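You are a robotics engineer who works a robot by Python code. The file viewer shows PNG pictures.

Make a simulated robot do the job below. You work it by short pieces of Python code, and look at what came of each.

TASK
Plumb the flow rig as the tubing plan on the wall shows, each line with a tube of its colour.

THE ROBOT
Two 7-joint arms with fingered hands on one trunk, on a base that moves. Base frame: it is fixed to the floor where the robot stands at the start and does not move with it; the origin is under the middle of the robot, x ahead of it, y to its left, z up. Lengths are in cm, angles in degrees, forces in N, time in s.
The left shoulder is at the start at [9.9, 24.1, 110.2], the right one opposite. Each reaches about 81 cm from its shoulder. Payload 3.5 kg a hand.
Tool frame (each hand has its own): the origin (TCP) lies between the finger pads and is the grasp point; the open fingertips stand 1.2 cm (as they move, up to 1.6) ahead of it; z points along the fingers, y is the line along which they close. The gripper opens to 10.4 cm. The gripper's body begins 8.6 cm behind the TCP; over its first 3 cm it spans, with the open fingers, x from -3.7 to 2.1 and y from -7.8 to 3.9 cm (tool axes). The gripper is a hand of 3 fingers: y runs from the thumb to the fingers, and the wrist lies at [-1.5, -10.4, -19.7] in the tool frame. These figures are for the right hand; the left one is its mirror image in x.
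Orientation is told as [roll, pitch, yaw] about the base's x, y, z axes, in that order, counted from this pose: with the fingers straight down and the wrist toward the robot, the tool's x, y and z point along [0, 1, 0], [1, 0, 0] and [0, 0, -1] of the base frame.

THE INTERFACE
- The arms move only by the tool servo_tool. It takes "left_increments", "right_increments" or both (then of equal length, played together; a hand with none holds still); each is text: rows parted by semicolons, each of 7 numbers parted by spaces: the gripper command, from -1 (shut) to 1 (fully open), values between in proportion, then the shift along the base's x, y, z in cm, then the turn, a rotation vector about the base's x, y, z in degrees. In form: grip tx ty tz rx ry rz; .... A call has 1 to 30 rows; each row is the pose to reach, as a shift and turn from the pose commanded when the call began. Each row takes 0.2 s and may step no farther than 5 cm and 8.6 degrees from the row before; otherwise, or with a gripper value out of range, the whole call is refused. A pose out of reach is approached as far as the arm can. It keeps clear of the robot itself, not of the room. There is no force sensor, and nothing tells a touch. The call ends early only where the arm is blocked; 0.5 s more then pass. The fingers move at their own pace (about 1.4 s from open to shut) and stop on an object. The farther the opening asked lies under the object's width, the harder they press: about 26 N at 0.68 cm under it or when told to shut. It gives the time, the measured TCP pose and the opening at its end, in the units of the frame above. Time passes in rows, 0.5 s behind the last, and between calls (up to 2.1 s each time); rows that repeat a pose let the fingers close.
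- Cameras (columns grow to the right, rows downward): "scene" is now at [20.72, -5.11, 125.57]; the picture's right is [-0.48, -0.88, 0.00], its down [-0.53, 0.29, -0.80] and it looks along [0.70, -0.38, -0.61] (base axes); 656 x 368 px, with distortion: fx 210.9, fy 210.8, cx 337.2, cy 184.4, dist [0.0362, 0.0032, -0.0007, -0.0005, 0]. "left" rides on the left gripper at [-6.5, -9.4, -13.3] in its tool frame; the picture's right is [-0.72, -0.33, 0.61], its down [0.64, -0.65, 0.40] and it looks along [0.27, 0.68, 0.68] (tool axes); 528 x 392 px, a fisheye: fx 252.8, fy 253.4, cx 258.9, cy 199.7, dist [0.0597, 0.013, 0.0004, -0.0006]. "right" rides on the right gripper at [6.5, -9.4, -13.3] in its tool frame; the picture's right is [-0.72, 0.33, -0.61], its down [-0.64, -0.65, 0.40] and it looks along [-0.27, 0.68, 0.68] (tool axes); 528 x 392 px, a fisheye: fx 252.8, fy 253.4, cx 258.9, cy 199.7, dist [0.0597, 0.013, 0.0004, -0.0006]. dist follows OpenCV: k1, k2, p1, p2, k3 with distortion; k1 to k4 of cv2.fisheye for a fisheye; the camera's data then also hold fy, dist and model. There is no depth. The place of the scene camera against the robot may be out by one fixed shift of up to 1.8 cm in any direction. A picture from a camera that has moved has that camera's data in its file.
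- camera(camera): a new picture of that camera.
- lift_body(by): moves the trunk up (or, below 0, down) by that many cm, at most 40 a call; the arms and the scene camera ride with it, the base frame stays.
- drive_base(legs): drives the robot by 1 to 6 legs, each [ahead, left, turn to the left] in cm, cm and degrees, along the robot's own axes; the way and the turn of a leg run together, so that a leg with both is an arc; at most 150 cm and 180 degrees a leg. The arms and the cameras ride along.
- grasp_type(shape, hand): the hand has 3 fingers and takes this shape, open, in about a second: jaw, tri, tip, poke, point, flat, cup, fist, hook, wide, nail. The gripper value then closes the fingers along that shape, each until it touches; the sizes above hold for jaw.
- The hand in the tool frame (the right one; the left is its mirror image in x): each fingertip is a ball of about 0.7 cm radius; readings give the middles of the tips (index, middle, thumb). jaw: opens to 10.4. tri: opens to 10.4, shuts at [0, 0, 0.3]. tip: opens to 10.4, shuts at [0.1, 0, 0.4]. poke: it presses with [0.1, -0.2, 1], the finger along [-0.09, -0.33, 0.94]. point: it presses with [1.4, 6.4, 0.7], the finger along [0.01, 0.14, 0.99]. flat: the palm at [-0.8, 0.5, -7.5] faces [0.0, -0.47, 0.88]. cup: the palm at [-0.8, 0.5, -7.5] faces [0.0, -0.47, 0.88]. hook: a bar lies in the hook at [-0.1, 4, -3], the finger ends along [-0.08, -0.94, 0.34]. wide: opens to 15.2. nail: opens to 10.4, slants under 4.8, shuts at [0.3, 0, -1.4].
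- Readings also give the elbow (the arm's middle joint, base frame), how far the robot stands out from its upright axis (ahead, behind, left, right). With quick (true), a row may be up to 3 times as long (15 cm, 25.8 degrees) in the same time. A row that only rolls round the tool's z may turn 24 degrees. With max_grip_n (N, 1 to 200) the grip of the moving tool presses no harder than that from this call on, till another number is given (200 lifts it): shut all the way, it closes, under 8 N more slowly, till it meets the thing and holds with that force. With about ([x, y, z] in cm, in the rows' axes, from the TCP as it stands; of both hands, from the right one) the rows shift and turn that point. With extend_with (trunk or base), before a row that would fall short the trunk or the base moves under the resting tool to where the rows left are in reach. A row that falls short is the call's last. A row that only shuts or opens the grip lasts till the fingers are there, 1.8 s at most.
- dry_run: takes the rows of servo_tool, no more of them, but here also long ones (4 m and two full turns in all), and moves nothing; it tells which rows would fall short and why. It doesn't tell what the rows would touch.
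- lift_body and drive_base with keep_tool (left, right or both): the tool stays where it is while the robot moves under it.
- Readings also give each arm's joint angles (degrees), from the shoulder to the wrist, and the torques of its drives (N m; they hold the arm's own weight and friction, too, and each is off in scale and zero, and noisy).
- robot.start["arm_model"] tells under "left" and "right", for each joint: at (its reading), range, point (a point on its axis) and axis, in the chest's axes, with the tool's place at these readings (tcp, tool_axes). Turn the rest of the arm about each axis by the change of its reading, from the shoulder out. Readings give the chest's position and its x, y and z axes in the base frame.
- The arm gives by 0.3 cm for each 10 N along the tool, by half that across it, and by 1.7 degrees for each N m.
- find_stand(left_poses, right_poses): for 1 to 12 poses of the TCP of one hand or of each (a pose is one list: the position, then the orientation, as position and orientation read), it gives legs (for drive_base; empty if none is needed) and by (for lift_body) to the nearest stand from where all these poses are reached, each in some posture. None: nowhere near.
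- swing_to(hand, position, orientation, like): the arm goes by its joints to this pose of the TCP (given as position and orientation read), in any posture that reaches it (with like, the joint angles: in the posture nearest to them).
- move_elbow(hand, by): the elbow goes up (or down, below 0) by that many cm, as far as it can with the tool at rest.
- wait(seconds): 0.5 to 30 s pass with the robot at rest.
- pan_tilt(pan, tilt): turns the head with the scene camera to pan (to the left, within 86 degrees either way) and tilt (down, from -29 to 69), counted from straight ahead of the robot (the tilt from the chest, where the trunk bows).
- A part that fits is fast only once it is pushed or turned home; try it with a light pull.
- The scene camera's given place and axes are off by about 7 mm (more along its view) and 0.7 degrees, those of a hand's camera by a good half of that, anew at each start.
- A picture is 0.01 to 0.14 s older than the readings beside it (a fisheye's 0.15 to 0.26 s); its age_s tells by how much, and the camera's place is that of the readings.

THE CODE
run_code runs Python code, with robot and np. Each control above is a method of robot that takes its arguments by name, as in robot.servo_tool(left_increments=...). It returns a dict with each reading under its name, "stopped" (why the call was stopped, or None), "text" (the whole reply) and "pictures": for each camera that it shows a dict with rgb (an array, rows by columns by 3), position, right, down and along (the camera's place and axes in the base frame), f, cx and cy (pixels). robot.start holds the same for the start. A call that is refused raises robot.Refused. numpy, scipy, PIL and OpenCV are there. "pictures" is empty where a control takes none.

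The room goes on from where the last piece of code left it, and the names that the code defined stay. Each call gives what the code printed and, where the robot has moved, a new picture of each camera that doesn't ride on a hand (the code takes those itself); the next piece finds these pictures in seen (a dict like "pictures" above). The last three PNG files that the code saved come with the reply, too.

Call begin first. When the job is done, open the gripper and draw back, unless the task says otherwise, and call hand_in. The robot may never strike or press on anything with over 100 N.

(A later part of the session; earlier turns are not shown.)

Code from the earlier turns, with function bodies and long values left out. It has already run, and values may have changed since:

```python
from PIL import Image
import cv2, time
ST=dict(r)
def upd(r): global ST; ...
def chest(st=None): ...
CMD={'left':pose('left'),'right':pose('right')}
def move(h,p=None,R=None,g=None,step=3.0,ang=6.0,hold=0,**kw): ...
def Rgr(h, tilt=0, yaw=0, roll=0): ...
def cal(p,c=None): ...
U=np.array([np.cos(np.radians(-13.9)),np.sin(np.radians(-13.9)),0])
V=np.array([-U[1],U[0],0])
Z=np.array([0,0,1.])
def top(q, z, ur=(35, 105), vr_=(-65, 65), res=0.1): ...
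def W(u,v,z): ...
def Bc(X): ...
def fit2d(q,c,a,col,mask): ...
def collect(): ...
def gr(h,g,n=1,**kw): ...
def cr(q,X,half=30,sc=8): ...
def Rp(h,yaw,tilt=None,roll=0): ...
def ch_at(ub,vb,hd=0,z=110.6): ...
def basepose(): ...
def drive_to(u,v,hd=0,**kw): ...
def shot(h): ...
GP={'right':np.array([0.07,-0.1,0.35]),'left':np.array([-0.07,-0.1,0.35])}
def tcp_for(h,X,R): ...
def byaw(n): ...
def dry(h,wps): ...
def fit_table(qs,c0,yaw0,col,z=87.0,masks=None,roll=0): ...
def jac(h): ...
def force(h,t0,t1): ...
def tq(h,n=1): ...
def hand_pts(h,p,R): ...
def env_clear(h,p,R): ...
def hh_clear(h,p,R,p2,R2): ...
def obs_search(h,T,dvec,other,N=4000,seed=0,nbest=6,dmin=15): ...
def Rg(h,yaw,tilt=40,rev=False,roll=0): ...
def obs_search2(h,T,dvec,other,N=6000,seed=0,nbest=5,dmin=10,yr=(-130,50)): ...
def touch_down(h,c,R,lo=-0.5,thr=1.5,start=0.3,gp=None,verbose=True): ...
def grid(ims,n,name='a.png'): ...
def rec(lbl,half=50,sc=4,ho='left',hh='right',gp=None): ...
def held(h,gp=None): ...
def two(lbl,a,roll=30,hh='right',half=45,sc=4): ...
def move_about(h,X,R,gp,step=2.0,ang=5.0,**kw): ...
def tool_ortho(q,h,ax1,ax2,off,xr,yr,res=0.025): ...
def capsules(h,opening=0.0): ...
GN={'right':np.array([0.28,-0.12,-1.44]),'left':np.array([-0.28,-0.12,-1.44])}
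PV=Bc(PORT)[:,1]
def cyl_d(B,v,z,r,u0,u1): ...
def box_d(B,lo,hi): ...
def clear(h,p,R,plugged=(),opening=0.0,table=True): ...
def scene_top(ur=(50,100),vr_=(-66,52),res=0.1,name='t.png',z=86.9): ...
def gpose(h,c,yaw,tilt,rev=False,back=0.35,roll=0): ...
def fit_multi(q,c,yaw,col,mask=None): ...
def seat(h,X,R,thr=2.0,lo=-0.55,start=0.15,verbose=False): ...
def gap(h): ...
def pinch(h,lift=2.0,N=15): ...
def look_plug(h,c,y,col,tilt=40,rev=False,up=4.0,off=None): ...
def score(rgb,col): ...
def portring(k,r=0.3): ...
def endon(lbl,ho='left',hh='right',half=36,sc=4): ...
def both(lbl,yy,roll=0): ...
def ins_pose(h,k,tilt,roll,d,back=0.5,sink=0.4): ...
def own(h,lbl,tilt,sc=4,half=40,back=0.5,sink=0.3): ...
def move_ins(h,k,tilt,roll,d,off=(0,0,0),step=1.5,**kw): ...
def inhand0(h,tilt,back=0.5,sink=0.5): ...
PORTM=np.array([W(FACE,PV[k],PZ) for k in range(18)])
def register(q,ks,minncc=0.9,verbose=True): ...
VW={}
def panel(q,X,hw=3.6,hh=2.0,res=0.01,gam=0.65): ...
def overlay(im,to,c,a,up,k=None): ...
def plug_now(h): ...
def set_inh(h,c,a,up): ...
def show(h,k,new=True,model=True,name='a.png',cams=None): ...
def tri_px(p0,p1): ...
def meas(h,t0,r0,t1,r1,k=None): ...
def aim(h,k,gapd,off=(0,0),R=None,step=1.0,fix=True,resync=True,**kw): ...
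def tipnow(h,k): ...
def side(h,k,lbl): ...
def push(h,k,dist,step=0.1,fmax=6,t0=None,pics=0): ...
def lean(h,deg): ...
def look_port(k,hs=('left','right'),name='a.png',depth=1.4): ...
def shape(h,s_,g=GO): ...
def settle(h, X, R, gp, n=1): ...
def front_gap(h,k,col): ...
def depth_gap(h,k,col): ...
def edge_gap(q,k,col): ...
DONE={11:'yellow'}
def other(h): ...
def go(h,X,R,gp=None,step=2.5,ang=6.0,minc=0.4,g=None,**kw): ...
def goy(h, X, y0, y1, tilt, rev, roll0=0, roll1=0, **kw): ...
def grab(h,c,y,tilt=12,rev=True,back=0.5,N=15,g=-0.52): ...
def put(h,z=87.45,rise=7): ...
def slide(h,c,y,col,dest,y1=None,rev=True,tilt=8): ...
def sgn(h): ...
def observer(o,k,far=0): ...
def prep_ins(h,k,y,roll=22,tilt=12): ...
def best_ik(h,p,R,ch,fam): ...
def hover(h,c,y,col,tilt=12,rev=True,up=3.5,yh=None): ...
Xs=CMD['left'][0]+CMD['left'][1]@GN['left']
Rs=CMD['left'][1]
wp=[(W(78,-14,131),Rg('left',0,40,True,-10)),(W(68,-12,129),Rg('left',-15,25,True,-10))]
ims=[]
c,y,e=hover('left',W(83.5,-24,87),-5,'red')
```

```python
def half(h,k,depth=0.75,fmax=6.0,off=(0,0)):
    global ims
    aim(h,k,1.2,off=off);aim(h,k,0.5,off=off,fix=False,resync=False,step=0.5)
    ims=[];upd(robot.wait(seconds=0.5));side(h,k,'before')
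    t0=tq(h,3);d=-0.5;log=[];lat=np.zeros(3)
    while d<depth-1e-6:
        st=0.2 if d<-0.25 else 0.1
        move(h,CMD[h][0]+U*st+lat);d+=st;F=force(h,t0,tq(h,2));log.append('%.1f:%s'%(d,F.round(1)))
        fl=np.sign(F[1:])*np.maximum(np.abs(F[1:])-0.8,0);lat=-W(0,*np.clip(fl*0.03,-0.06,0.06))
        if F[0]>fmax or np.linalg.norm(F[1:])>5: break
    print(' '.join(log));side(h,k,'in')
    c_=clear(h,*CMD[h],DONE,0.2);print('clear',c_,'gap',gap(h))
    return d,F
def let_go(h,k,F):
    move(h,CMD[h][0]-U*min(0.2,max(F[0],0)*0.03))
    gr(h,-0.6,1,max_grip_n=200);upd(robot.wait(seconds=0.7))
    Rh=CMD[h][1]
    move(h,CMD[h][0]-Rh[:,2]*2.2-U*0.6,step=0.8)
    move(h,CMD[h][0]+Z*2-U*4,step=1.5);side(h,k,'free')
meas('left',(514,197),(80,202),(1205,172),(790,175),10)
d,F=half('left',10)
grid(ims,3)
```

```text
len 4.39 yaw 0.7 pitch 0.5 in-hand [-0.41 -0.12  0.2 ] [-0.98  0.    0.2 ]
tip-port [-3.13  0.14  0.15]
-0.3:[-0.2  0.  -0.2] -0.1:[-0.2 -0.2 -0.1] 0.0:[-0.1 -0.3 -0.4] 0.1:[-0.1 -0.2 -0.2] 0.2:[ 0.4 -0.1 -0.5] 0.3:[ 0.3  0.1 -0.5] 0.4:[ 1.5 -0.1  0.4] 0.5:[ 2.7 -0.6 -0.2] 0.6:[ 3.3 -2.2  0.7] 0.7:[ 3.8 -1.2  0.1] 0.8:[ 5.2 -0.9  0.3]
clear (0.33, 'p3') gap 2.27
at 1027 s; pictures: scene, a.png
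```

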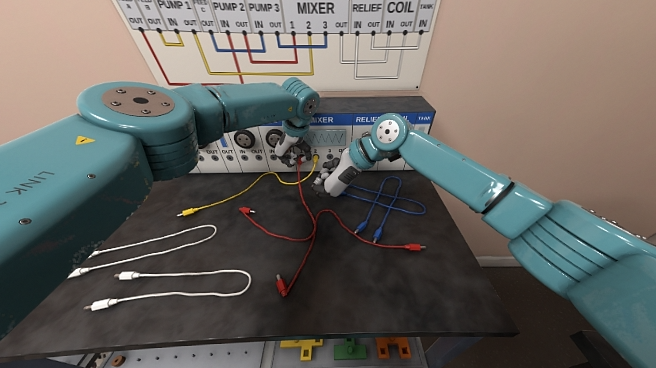

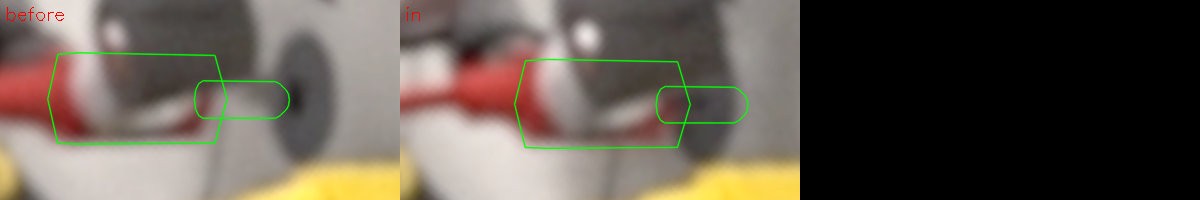

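```python
def home(h,k,col,g0=0.85,roll=0,fstop=17,tilt=35):
    o=other(h);s_=sgn(h)
    if abs(Bc(CMD[o][0])[1]-PV[k-1])<12: go(o,CMD[o][0]-V*9*sgn(o)+Z*1.8-U*1.2,CMD[o][1],gp=np.zeros(3))
    Rt=Rg(h,0,tilt,True,roll*s_)
    if ST[h+'_shape']!='tip':
        move_about(h,PORTM[k-1]-U*10+Z*7,Rg(h,0,25,True,10*s_),GN[h]);shape(h,'tip',-0.53)
    Xb=PORTM[k-1]-U*(g0+1.1+0.3)
    move_about(h,Xb+Z*3-U*1.0,Rt,GP[h],step=2);move_about(h,Xb+Z*2.0,Rt,GP[h])
    es=[]
    for dz in (1.2,0.6,0.0):
        move_about(h,Xb+Z*dz,Rt,GP[h],step=0.6);es.append(Xb+Z*dz-held(h))
    e=np.mean(es,0);print('bias',Bc(e))
    if np.linalg.norm(e)>0.1: move(h,CMD[h][0]+e)
    t0=tq(h,3)
    gr(h,-1,1,max_grip_n=8);upd(robot.wait(seconds=1.0));gr(h,-1,1,max_grip_n=20);upd(robot.wait(seconds=1.0))
    F=force(h,t0,tq(h,2));print('pinched',gap(h),F.round(1))
    log=[];d=0
    while d<2.2:
        fl=np.sign(F[1:])*np.maximum(np.abs(F[1:])-0.6-0.08*max(F[0],0),0);lat=-W(0,*np.clip(fl*0.03,-0.06,0.06))
        move(h,CMD[h][0]+U*0.08+lat);d+=0.08;F=force(h,t0,tq(h,2));log.append('%.0f/%.0f/%.0f'%tuple(F))
        if F[0]>fstop or np.linalg.norm(F[1:])>7 or gap(h)<1.6: break
    print('d %.2f'%d,' '.join(log),'gap',gap(h))
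    move(h,CMD[h][0]-U*min(0.7,max(F[0],0)*0.035),step=0.4)
    gr(h,-0.53,1,max_grip_n=200);upd(robot.wait(seconds=0.6))
    move(h,CMD[h][0]+Z*2.5-U*1.0,step=1);move(h,CMD[h][0]+Z*1-U*3.5,step=1.5);upd(robot.wait(seconds=0.5))
    look_port(k,(h,o));print('gaps',[edge_gap(q,k,col) for q in VW['q']])
let_go('left',10,F);grid(ims,3,'b.png')
home('left',10,'red')
```

```text
bias [ 0.04 -0.01  0.15]
pinched 1.91 [ 0.5 -0.3 -1.7]
d 1.44 2/1/-1 4/2/-2 4/1/-1 5/0/-0 8/0/-2 8/0/-2 9/1/-2 11/0/-2 11/0/-3 11/1/-2 12/1/-2 10/0/-3 8/0/-2 9/-0/-3 8/-0/-2 10/-1/-3 12/1/-4 2/0/-5 gap 1.02
gaps [0.1, 0.2]
at 1068 s; pictures: scene, b.png, a.png
```

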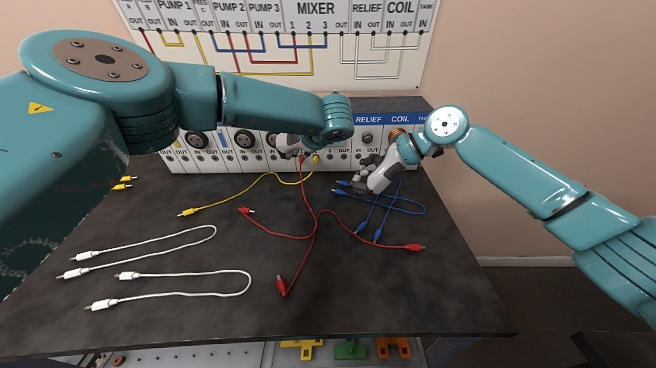

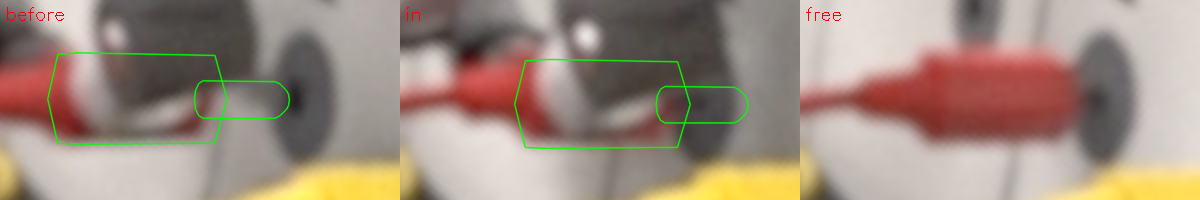

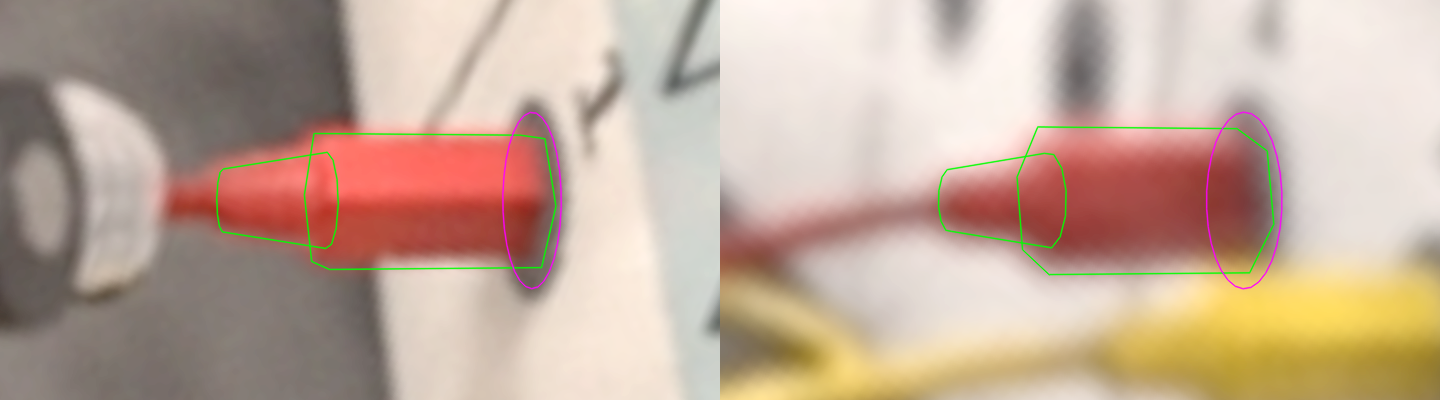

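```python
def home(h,k,col,g0=0.85,roll=0,fstop=17,tilt=35,dz0=-0.22):
    o=other(h);s_=sgn(h)
    if abs(Bc(CMD[o][0])[1]-PV[k-1])<12: go(o,CMD[o][0]-V*9*sgn(o)+Z*1.8-U*1.2,CMD[o][1],gp=np.zeros(3))
    Rt=Rg(h,0,tilt,True,roll*s_)
    if ST[h+'_shape']!='tip':
        move_about(h,PORTM[k-1]-U*10+Z*7,Rg(h,0,25,True,10*s_),GN[h]);shape(h,'tip',-0.53)
    Xb=PORTM[k-1]-U*(g0+1.1+0.35)+Z*dz0
    move_about(h,Xb+Z*3-U*1.0,Rt,GP[h],step=2);move_about(h,Xb+Z*2.0,Rt,GP[h])
    es=[]
    for dz in (1.2,0.6,0.0):
        move_about(h,Xb+Z*dz,Rt,GP[h],step=0.6);es.append(Xb+Z*dz-held(h))
    e=np.mean(es,0);print('bias',Bc(e))
    if np.linalg.norm(e)>0.1: move(h,CMD[h][0]+e)
    t0=tq(h,3)
    gr(h,-1,1,max_grip_n=8);upd(robot.wait(seconds=1.0));gr(h,-1,1,max_grip_n=20);upd(robot.wait(seconds=1.0))
    F=force(h,t0,tq(h,2));gp0=gap(h);print('pinched',gp0,F.round(1))
    log=[];d=0;tot=np.zeros(2)
    while d<2.2:
        Fl=F[1:]+np.array([0,0.15*max(F[0],0)]);fl=np.sign(Fl)*np.maximum(np.abs(Fl)-0.8-0.05*max(F[0],0),0)
        new=np.clip(tot-np.clip(fl*0.03,-0.05,0.05),[-0.25,-0.08],[0.25,0.08]);lat=W(0,*(new-tot));tot=new
        move(h,CMD[h][0]+U*0.08+lat);d+=0.08;F=force(h,t0,tq(h,2));log.append('%.0f/%.0f/%.0f'%tuple(F))
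        if F[0]>fstop or np.linalg.norm(F[1:])>7 or gap(h)<gp0-0.45: break
    print('d %.2f'%d,' '.join(log),'gap',gap(h))
    move(h,CMD[h][0]-U*min(0.7,max(F[0],0)*0.035),step=0.4)
    gr(h,-0.53,1,max_grip_n=200);upd(robot.wait(seconds=0.6))
    move(h,CMD[h][0]+Z*2.5-U*1.0,step=1);move(h,CMD[h][0]+Z*1-U*3.5,step=1.5);upd(robot.wait(seconds=0.5))
    look_port(k,(h,o));print('gaps',[edge_gap(q,k,col) for q in VW['q']])
home('left',10,'red',g0=0.1)
DONE[10]='red'
go('right',W(72,-54,110),Rgr('right',40,30,-10),gp=np.zeros(3))
go('left',W(75,0,112),Rg('left',-30,20,True),gp=np.zeros(3))
qs=scene_top((50,98),(-66,20),0.1,name='t.png')
```

```text
bias [0.04 0.09 0.13]
pinched 2.39 [ 1.8 -0.2  0.8]
d 0.88 2/0/1 2/0/1 3/-0/1 6/-0/0 8/-1/1 9/-1/1 11/-1/1 12/-1/-0 15/-1/-1 17/-2/0 18/-2/1 gap 2.42
gaps [0.07, 0.16]
at 1099 s; pictures: scene, a.png, t.png
```

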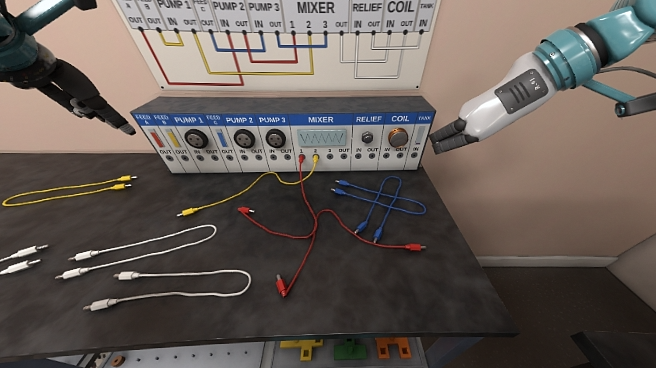

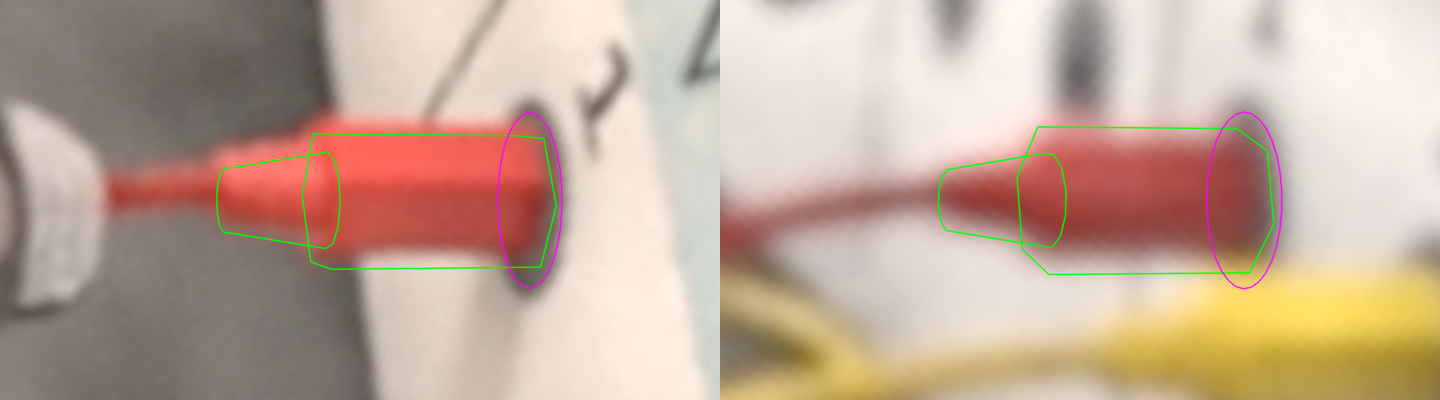

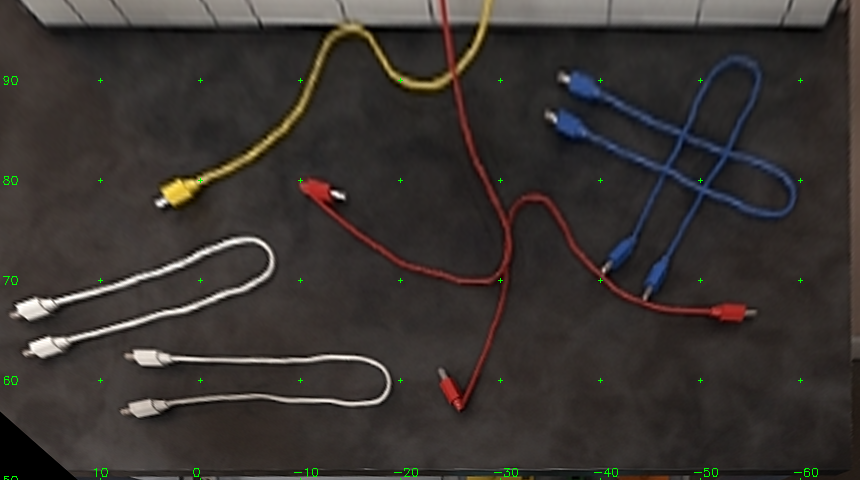

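```python
ims=[]
go('right',W(68,-50,103),Rg('right',120,8,True))
slide('right',W(70.6,-45.7,87),152,'blue',W(72.2,-51,87),158,rev=True)
c,y,e=hover('right',W(72.6,-42.2,87),140,'blue');assert e<0.22
grab('right',c,y)
go('right',W(70,-40.5,90.5),Rg('right',y,12,True),step=1.5)
go('right',W(60,-32,91),Rg('right',140,12,True),step=1.5)
go('right',W(60,-18,92),Rg('right',100,12,True),step=1.5);print(gap('right'),ST['right_joint angles'])
qs=scene_top((50,98),(-66,20),0.12,name='t.png')
```

```text
plug [ 70.07 -45.96  87.  ] 151.9 fit 0.137
gap 2.08
plug [ 72.51 -42.39  87.  ] 136.0 fit 0.136
touch dz -0.15 [-0.7, -0.5, -0.3, -0.7, -1.5] z 86.72
gap 2.48 2.28
2.31 [84.9, -16.1, -87.4, 99.3, 38.2, -89.2, 93.3]
at 1145 s; pictures: scene, t.png
```

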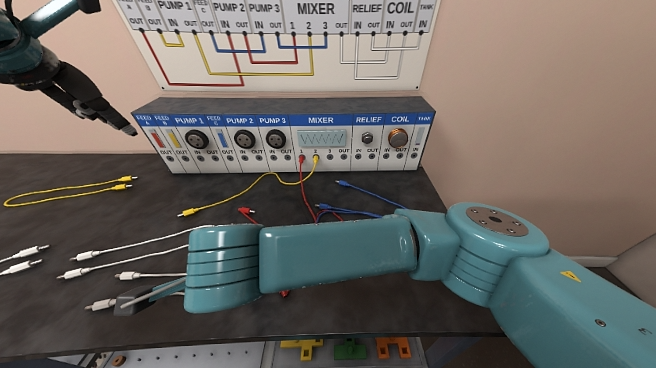

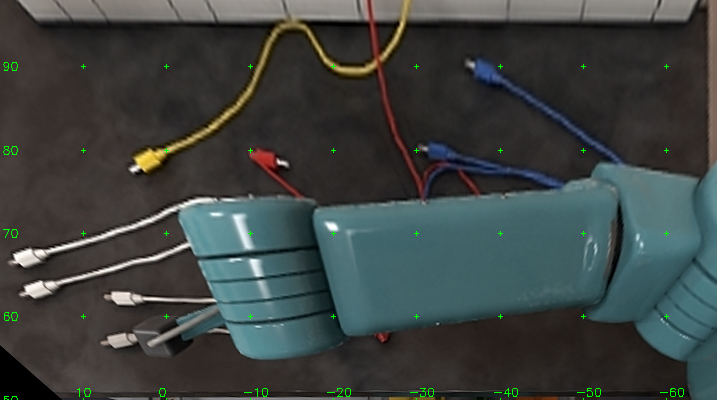

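```python
go('left',W(86,-16,111),Rg('left',-40,35,True),gp=np.zeros(3))
upd(robot.wait(seconds=0.5));q=cal(shot('left'))
Image.fromarray(top(q,86.6,(52,96),(-66,-10),0.07)).save('t.png')
```

```text
at 1148 s; pictures: scene, t.png
```

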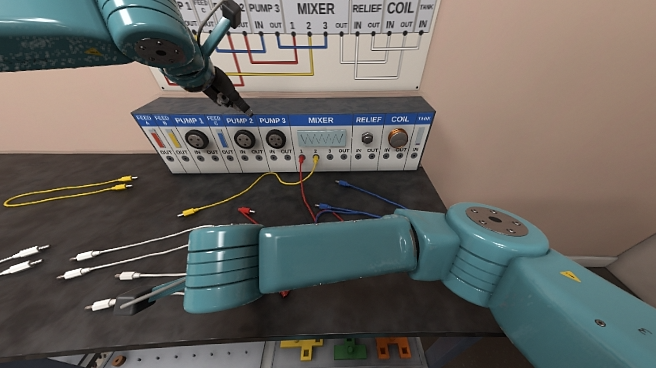

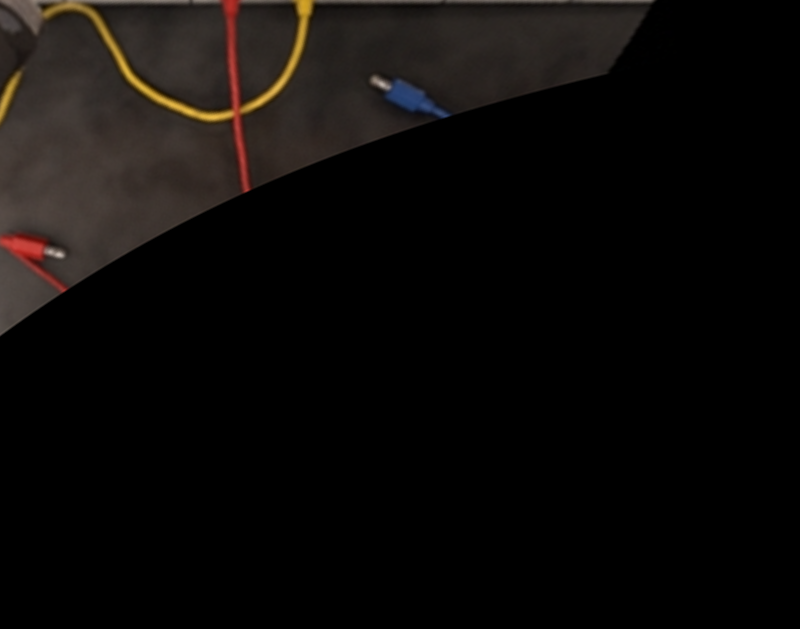

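```python
goy('left',W(86,-25,112),-40,-160,0,True)
upd(robot.wait(seconds=0.5));q=cal(shot('left'))
Image.fromarray(top(q,86.6,(52,96),(-66,-10),0.07)).save('t.png');print(ST['left_joint angles'])
```

```text
Traceback (most recent call last):
  File "code104", line 2, in <module>
    goy('left',W(86,-25,112),-40,-160,0,True)
    ~~~^^^^^^^^^^^^^^^^^^^^^^^^^^^^^^^^^^^^^^
  File "code84", line 17, in goy
    go(h,X0+(X-X0)*i/n,Rg(h,y0+(y1-y0)*i/n,tilt,rev,roll0+(roll1-roll0)*i/n),**kw)
    ~~^^^^^^^^^^^^^^^^^^^^^^^^^^^^^^^^^^^^^^^^^^^^^^^^^^^^^^^^^^^^^^^^^^^^^^^^^^^^
  File "code84", line 11, in go
    return play(h,rows,**kw)
  File "code9", line 10, in play
    CMD[h]=pose(h); raise RuntimeError('short/stop: %s %s'%(r.get('stopped'),short(r)))
                    ^^^^^^^^^^^^^^^^^^^^^^^^^^^^^^^^^^^^^^^^^^^^^^^^^^^^^^^^^^^^^^^^^^^
RuntimeError: short/stop: None [('left hand out of reach, approached as far as the arm can', 'row 6 (row 6: joint 7 at its end (1 is at the shoulder); short by 0.3 cm and 5.0 degrees)')]
at 1152 s; pictures: scene
```

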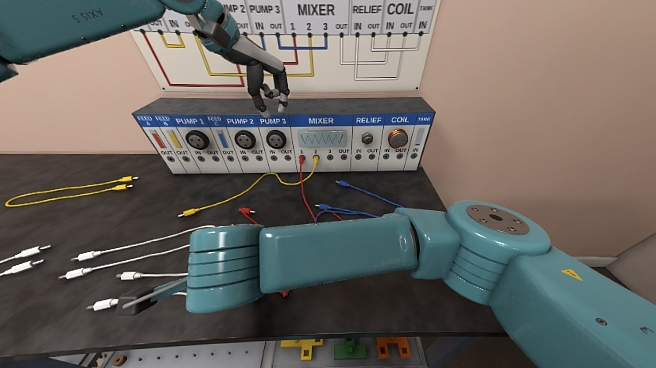

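```python
upd(robot.wait(seconds=0.5));q=cal(shot('left'))
Image.fromarray(top(q,86.6,(52,96),(-66,-10),0.07)).save('t.png');print(ST['left_joint angles'])
```

```text
[124.0, 45.5, -93.7, 81.1, -80.9, 68.5, -172.7]
at 1153 s; pictures: scene, t.png
```

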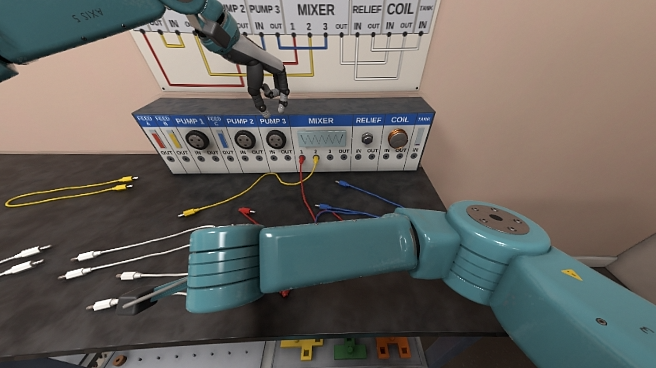

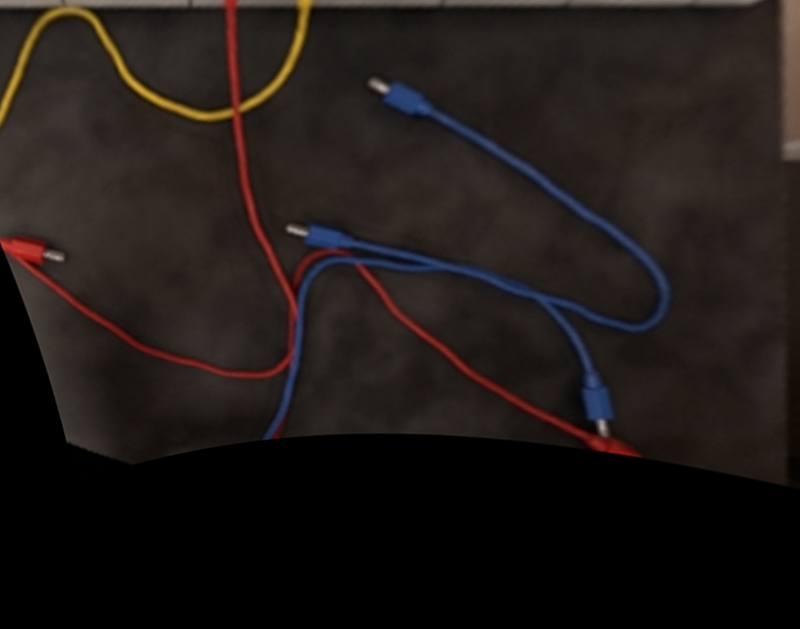

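```python
goy('left',W(80,8,112),-130,-60,12,True)
ch=chest()
for pos in [(64,-14),(66,-22),(60,-36),(62,-44)]:
    print(pos,'R',[(yy,(best_ik('right',*gpose('right',W(*pos,87),yy,12,True)[:2],ch,'A') or [None])[0]) for yy in (50,35,20,0)],
      'L',[(yy,(best_ik('left',*gpose('left',W(*pos,87),yy,12,True)[:2],ch,'B') or [None])[0]) for yy in (50,35,20,0)])
```

```text
(64, -14) R [(50, None), (35, None), (20, None), (0, None)] L [(50, 17), (35, 17), (20, 18), (0, 10)]
(66, -22) R [(50, None), (35, None), (20, None), (0, None)] L [(50, 18), (35, 19), (20, 19), (0, 20)]
(60, -36) R [(50, 13), (35, 3), (20, None), (0, None)] L [(50, 17), (35, 16), (20, 16), (0, 16)]
(62, -44) R [(50, 15), (35, 9), (20, 0), (0, None)] L [(50, 4), (35, 3), (20, 3), (0, 4)]
at 1156 s; pictures: scene
```

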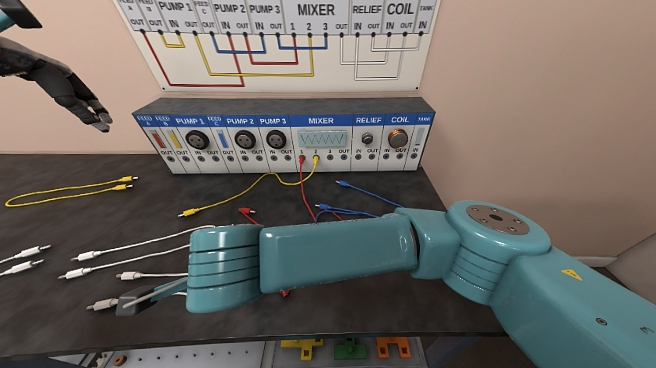

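```python
for pos in [(66,-19),(60,-36)]:
    print(pos,'R',[(yy,(best_ik('right',*gpose('right',W(*pos,87),yy,12,True)[:2],ch,'A') or [None])[0]) for yy in (90,75,60)],
      'L',[(yy,best_ik('left',*gpose('left',W(*pos,87),yy,12,True)[:2],ch,'B')) for yy in (65,80,95)])
go('right',W(57,-9,93),Rg('right',110,12,True),step=1.5);print(gap('right'),ST['right_joint angles'])
```

```text
(66, -19) R [(90, 7), (75, 1), (60, None)] L [(65, (18, [109.0, 29.0, -119.0, 97.0, -63.0, 97.0, 52.0])), (80, (19, [107.0, 32.0, -115.0, 93.0, -59.0, 96.0, 61.0])), (95, (21, [104.0, 36.0, -111.0, 91.0, -57.0, 94.0, 70.0]))]
(60, -36) R [(90, 16), (75, 18), (60, 15)] L [(65, (19, [104.0, 1.0, -112.0, 81.0, -54.0, 96.0, 65.0])), (80, (22, [102.0, 5.0, -109.0, 80.0, -53.0, 93.0, 75.0])), (95, (27, [100.0, 10.0, -106.0, 82.0, -52.0, 88.0, 86.0]))]
Traceback (most recent call last):
  File "code107", line 5, in <module>
    go('right',W(57,-9,93),Rg('right',110,12,True),step=1.5);print(gap('right'),ST['right_joint angles'])
    ~~^^^^^^^^^^^^^^^^^^^^^^^^^^^^^^^^^^^^^^^^^^^^^^^^^^^^^^
  File "code84", line 11, in go
    return play(h,rows,**kw)
  File "code9", line 10, in play
    CMD[h]=pose(h); raise RuntimeError('short/stop: %s %s'%(r.get('stopped'),short(r)))
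                    ^^^^^^^^^^^^^^^^^^^^^^^^^^^^^^^^^^^^^^^^^^^^^^^^^^^^^^^^^^^^^^^^^^^
RuntimeError: short/stop: None [('right hand out of reach, approached as far as the arm can', 'row 4 (row 4: joint 2 at its end (1 is at the shoulder); short by 0.6 cm and 1.0 degrees)')]
at 1157 s; pictures: scene
```

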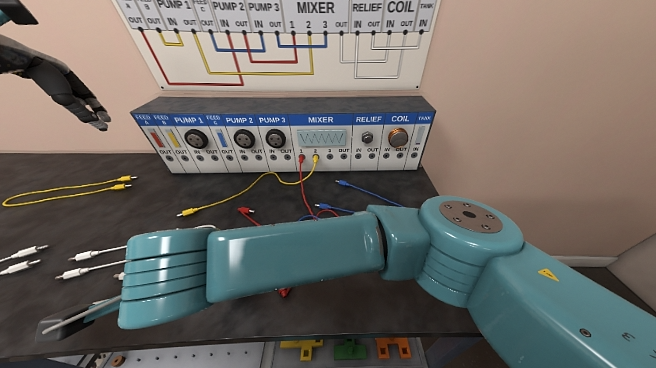

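```python
go('right',W(66.5,-21,91),Rg('right',92,12,True),step=1.5)
put('right')
go('right',W(70,-55,108),Rg('right',120,12,True))
qs=scene_top((50,98),(-66,20),0.1,name='t.png')
```

```text
put at [ 66.5  -21.    87.45] gap 2.31
at 1167 s; pictures: scene, t.png
```

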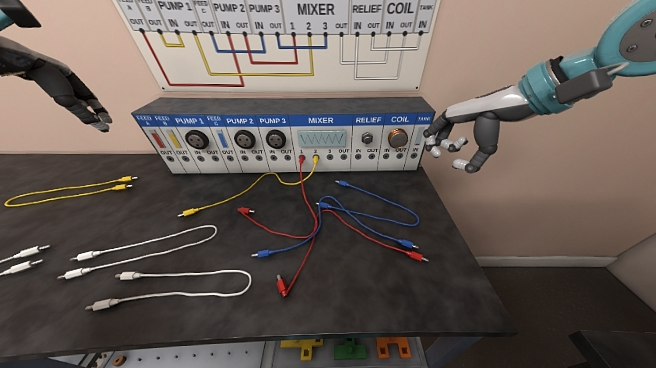

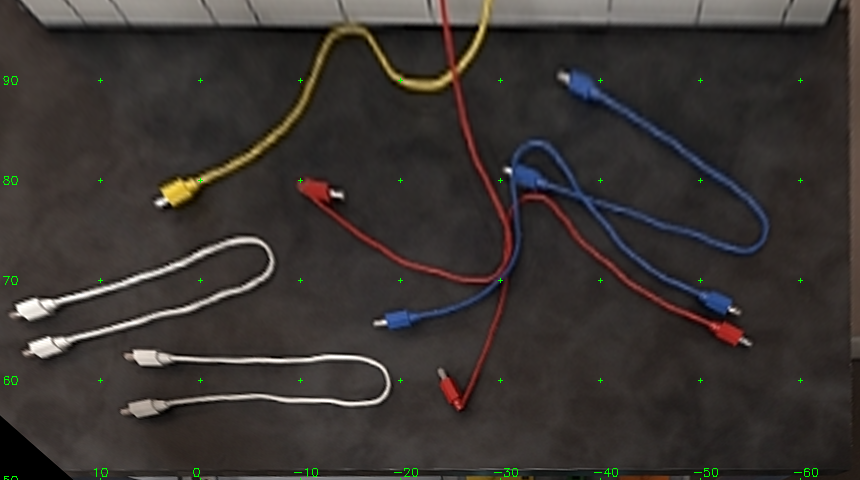

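```python
ims=[]
goy('left',W(72,-10,102),-60,0,12,True)
print(dry('left',[(W(68,-18,98),Rg('left',50,12,True)),gpose('left',W(66,-20,91),95,12,True)[:2],gpose('left',W(66,-20,87),95,12,True)[:2]]))
goy('left',W(67,-20,98),0,95,12,True)
c,y,e=hover('left',W(66.1,-19.9,87),95,'blue');print(ST['left_joint angles']);assert e<0.22
grab('left',c,y)
prep_ins('left',9,y)
```

```text
every row is in reach
plug [ 65.97 -19.82  87.  ] 98.2 fit 0.197
[120.4, 27.4, -126.6, 90.7, -41.1, 88.8, 66.7]
touch dz -0.45 [-0.1, -0.4, -0.4, -0.6, -0.1, 0.2, -1.1, -3.9] z 86.84
gap 2.47 2.38
gap 2.42 [117.4, 27.8, -119.3, 71.8, -86.8, 80.4, -31.0]
reg [7, 8, 9] [ 0.04  0.01  0.1  -0.02 -0.02 -0.01] res 0.27
model tip/rear px [[[510, 200], [81, 201]], [[1216, 199], [799, 202]]]
at 1211 s; pictures: scene, a.png
```

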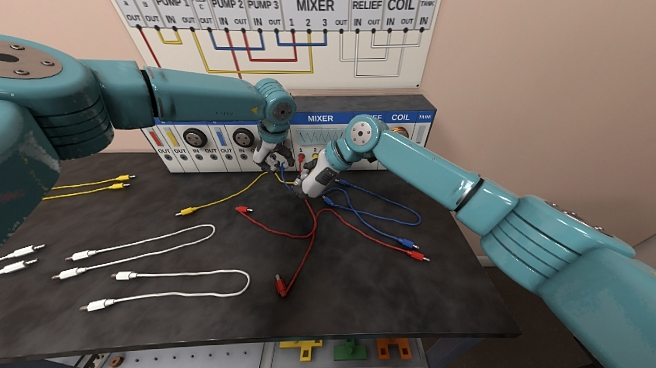

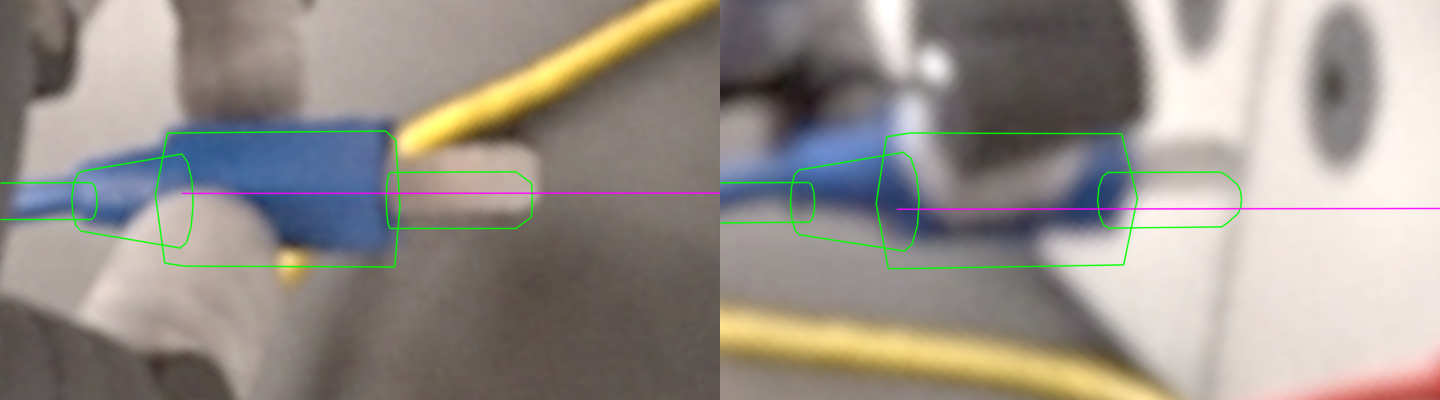

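```python
def finish(h,k,col,**kw):
    d,F=half(h,k,**kw)
    if d<0.55 or gap(h)<1.9: grid(ims,3,'b.png');raise RuntimeError('half insertion doubtful')
    let_go(h,k,F);grid(ims,3,'b.png')
    home(h,k,col)
def park():
    for h in ('left','right'):
        s_=sgn(h);b=basepose()[1]
        X=CMD[h][0]+Z*6-U*5;go(h,X,CMD[h][1],gp=np.zeros(3),minc=None)
        go(h,W(72,b-s_*(26 if h=='right' else 32),110),Rg(h,45*s_,15,True),gp=np.zeros(3))
meas('left',(520,179),(80,192),(1220,165),(795,170),9)
finish('left',9,'blue')
```

```text
len 4.48 yaw 1.2 pitch 0.8 in-hand [-0.5  -0.11  0.22] [-0.98  0.02  0.19]
tip-port [-3.35  0.06  0.45]
no ports
-0.3:[ 0.4  0.  -0.4] -0.1:[ 0.1 -0.  -0.1] 0.0:[-0.1  0.   0.2] 0.1:[ 0.5  0.1 -0.3] 0.2:[ 1.1 -0.2  0.1] 0.3:[ 1.5 -0.5  0.3] 0.4:[ 2.5 -0.2  0.3] 0.5:[ 3.8 -0.2 -0.4] 0.6:[ 2.6 -0.9  0.2] 0.7:[ 2.5 -0.9  0.4] 0.8:[ 3.3 -0.8  0.1]
no ports
clear (0.31, 'p3') gap 2.3
bias [-0.1  -0.04  0.09]
pinched 2.25 [ 2.  -0.4  0.9]
d 1.52 4/-0/0 6/-0/-0 4/-0/0 6/-0/-0 7/-0/0 8/1/0 9/-0/0 11/1/-0 11/-0/-0 13/1/0 11/2/-1 11/2/-1 12/2/-1 12/2/-1 14/1/-1 14/1/-1 17/1/-1 17/-0/-0 17/-0/-1 gap 2.23
gaps [0.03, 0.1]
at 1268 s; pictures: scene, b.png, a.png
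```

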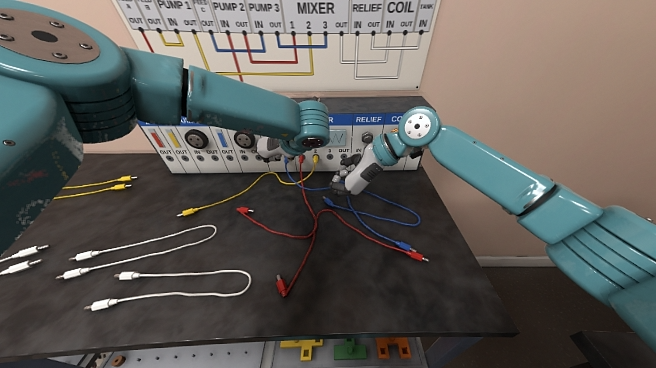

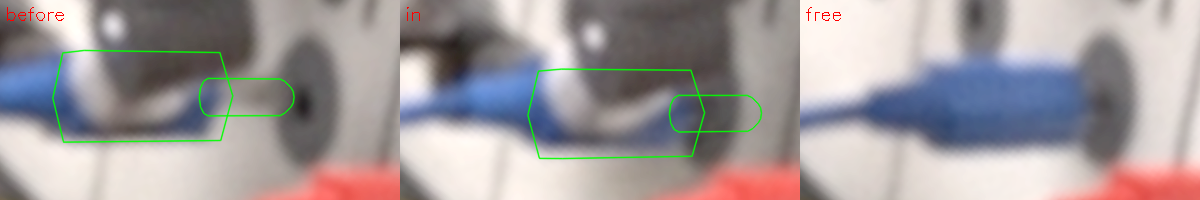

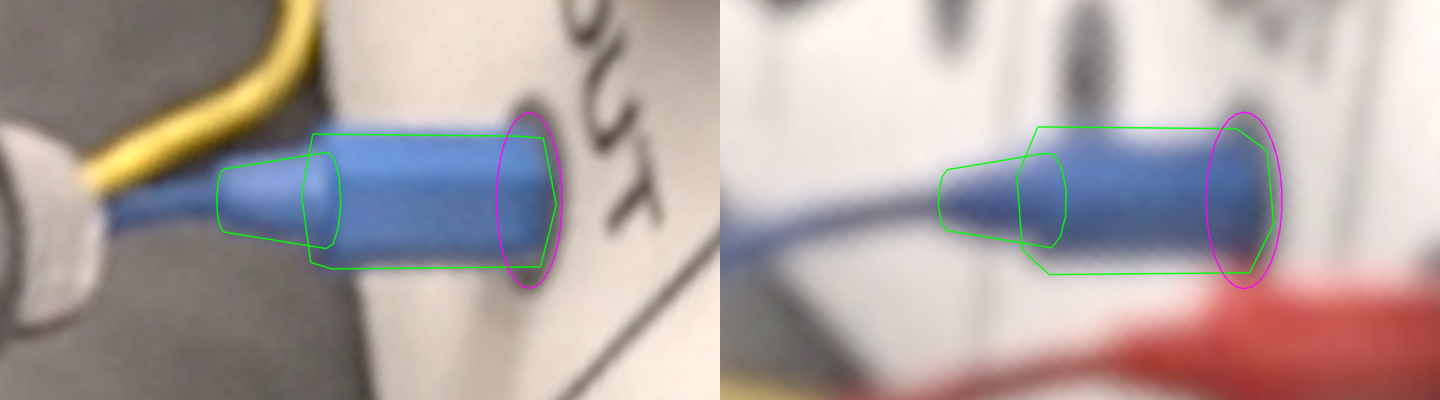

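```python
DONE[9]='blue'
def side(h,k,lbl):
    o=other(h);q=dict(VW['q'][1]);q['rgb']=shot(o)['rgb']
    im,to,fr=panel(q,PORTM[k-1]-U*1.8,hw=3.0,hh=1.5,res=0.02);im=im.copy()
    cv2.putText(im,lbl,(5,20),0,0.6,(255,0,0),1);ims.append(im)
park()
qs=scene_top((50,98),(-66,10),0.07,name='t.png')
```

```text
Traceback (most recent call last):
  File "code111", line 7, in <module>
    park()
    ~~~~^^
  File "code110", line 11, in park
    go(h,W(72,b-s_*(26 if h=='right' else 32),110),Rg(h,45*s_,15,True),gp=np.zeros(3))
    ~~^^^^^^^^^^^^^^^^^^^^^^^^^^^^^^^^^^^^^^^^^^^^^^^^^^^^^^^^^^^^^^^^^^^^^^^^^^^^^^^^
  File "code84", line 11, in go
    return play(h,rows,**kw)
  File "code9", line 10, in play
    CMD[h]=pose(h); raise RuntimeError('short/stop: %s %s'%(r.get('stopped'),short(r)))
                    ^^^^^^^^^^^^^^^^^^^^^^^^^^^^^^^^^^^^^^^^^^^^^^^^^^^^^^^^^^^^^^^^^^^
RuntimeError: short/stop: None [('right hand out of reach, approached as far as the arm can', 'row 8 (row 8: joint 7 at its end (1 is at the shoulder); short by 0.5 cm and 3.0 degrees)')]
at 1275 s; pictures: scene
```

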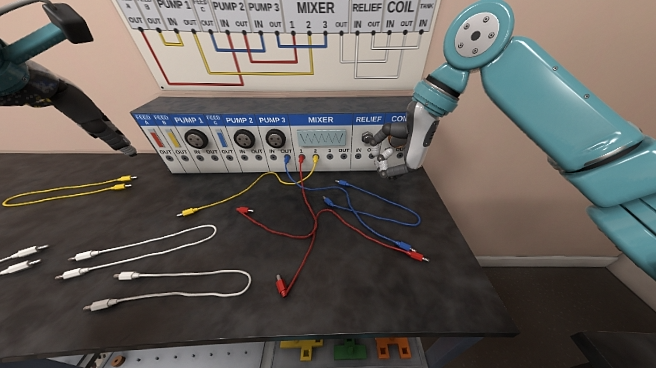

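```python
print(ST['right_joint angles'],ST['right_orientation'])
go('right',W(72,-54,110),Rgr('right',40,30,-10),gp=np.zeros(3));print(ST['right_joint angles'])
def park(h):
    o=other(h);b=basepose()[1]
    go(h,CMD[h][0]+Z*6-U*5,CMD[h][1],gp=np.zeros(3),minc=None)
    go(o,CMD[o][0]+Z*6-U*3-V*4*sgn(o),CMD[o][1],gp=np.zeros(3),minc=None)
    go(o,W(72,b-sgn(o)*24,110),Rgr(o,40,30*sgn(o),-10*sgn(o)),gp=np.zeros(3))
    go(h,W(74,b-sgn(h)*30,110),Rg(h,35*sgn(h),20,True),gp=np.zeros(3))
qs=scene_top((50,98),(-66,10),0.07,name='t.png')
```

```text
[92.6, 14.3, -54.2, 80.3, 92.0, -102.1, -172.5] [-29.2, 51.4, -168.1]
[88.5, 31.0, -40.2, 93.3, 100.7, -92.8, -86.3]
at 1278 s; pictures: scene, t.png
```

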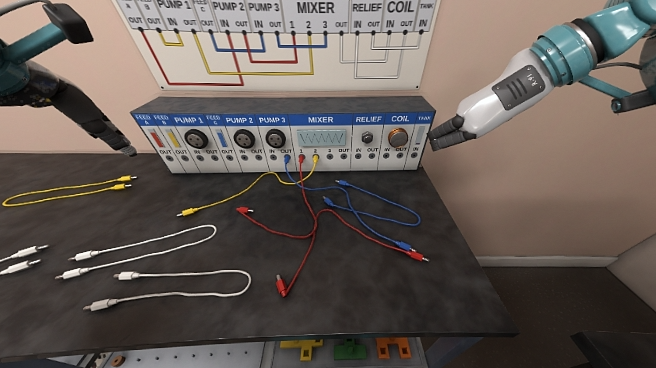

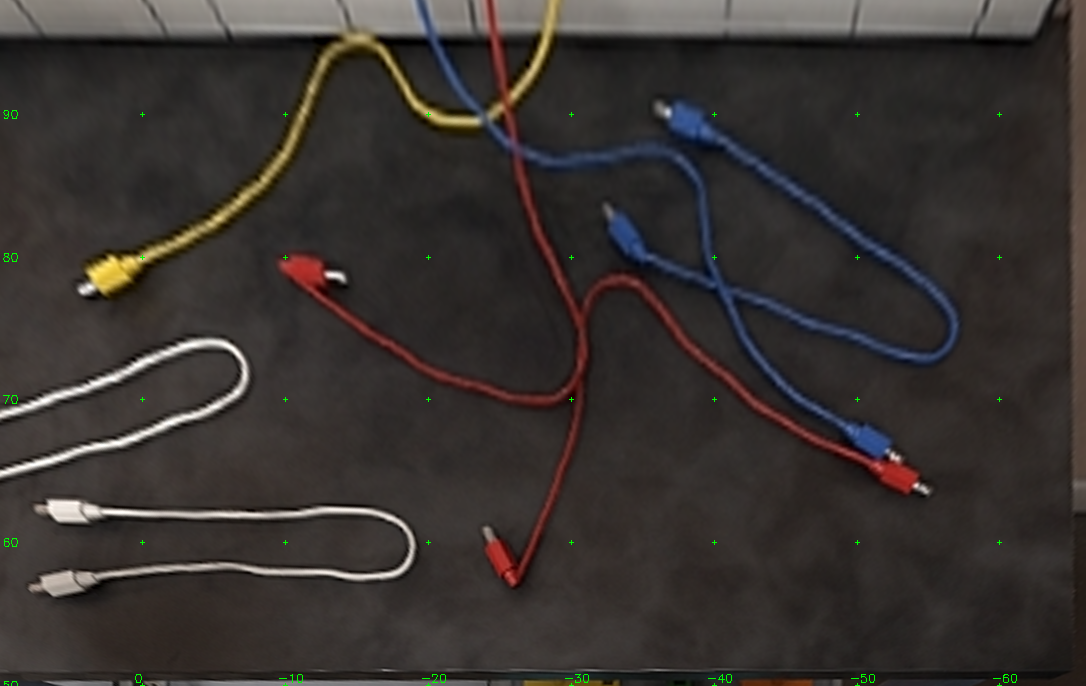

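```python
ims=[]
go('right',W(66,-52,102),Rg('right',-90,8,False))
slide('right',W(64.4,-53,87),-117,'red',W(58.5,-50.5,87),-125,rev=False)
go('right',W(80,-42,102),Rg('right',70,8,True))
slide('right',W(89.5,-38.1,87),65,'blue',W(84.5,-47,87),35,rev=True);print(ST['right_joint angles'])
slide('right',W(81.5,-33.6,87),32,'blue',W(82.3,-38.2,87),15,rev=True);print(ST['right_joint angles'])
go('right',W(72,-56,110),Rg('right',90,15,True))
grid(ims,3)
qs=scene_top((50,98),(-66,10),0.1,name='t.png')
```

```text
plug [ 64.33 -52.89  87.  ] -115.8 fit 0.142
gap 1.99
plug [ 89.13 -38.28  87.  ] 62.1 fit 0.17
gap 2.01
[102.4, -1.9, -88.6, 60.7, 53.1, -94.7, 106.3]
plug [ 81.8  -34.56  87.  ] 63.3 fit 0.146
Traceback (most recent call last):
  File "code113", line 7, in <module>
    slide('right',W(81.5,-33.6,87),32,'blue',W(82.3,-38.2,87),15,rev=True);print(ST['right_joint angles'])
    ~~~~~^^^^^^^^^^^^^^^^^^^^^^^^^^^^^^^^^^^^^^^^^^^^^^^^^^^^^^^^^^^^^^^^^
  File "code86", line 15, in slide
    go(h,np.r_[dest[:2],87.0]+zz,Rg(h,y1,tilt,rev),gp=GP[h],step=0.8,ang=3);print('gap',gap(h))
    ~~^^^^^^^^^^^^^^^^^^^^^^^^^^^^^^^^^^^^^^^^^^^^^^^^^^^^^^^^^^^^^^^^^^^^^
  File "code84", line 11, in go
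    return play(h,rows,**kw)
  File "code9", line 10, in play
    CMD[h]=pose(h); raise RuntimeError('short/stop: %s %s'%(r.get('stopped'),short(r)))
                    ^^^^^^^^^^^^^^^^^^^^^^^^^^^^^^^^^^^^^^^^^^^^^^^^^^^^^^^^^^^^^^^^^^^
RuntimeError: short/stop: None [('right hand out of reach, approached as far as the arm can', 'row 14 (row 14: joint 2 at its end (1 is at the shoulder); short by 0.2 cm and 3.0 degrees)')]
at 1325 s; pictures: scene
```

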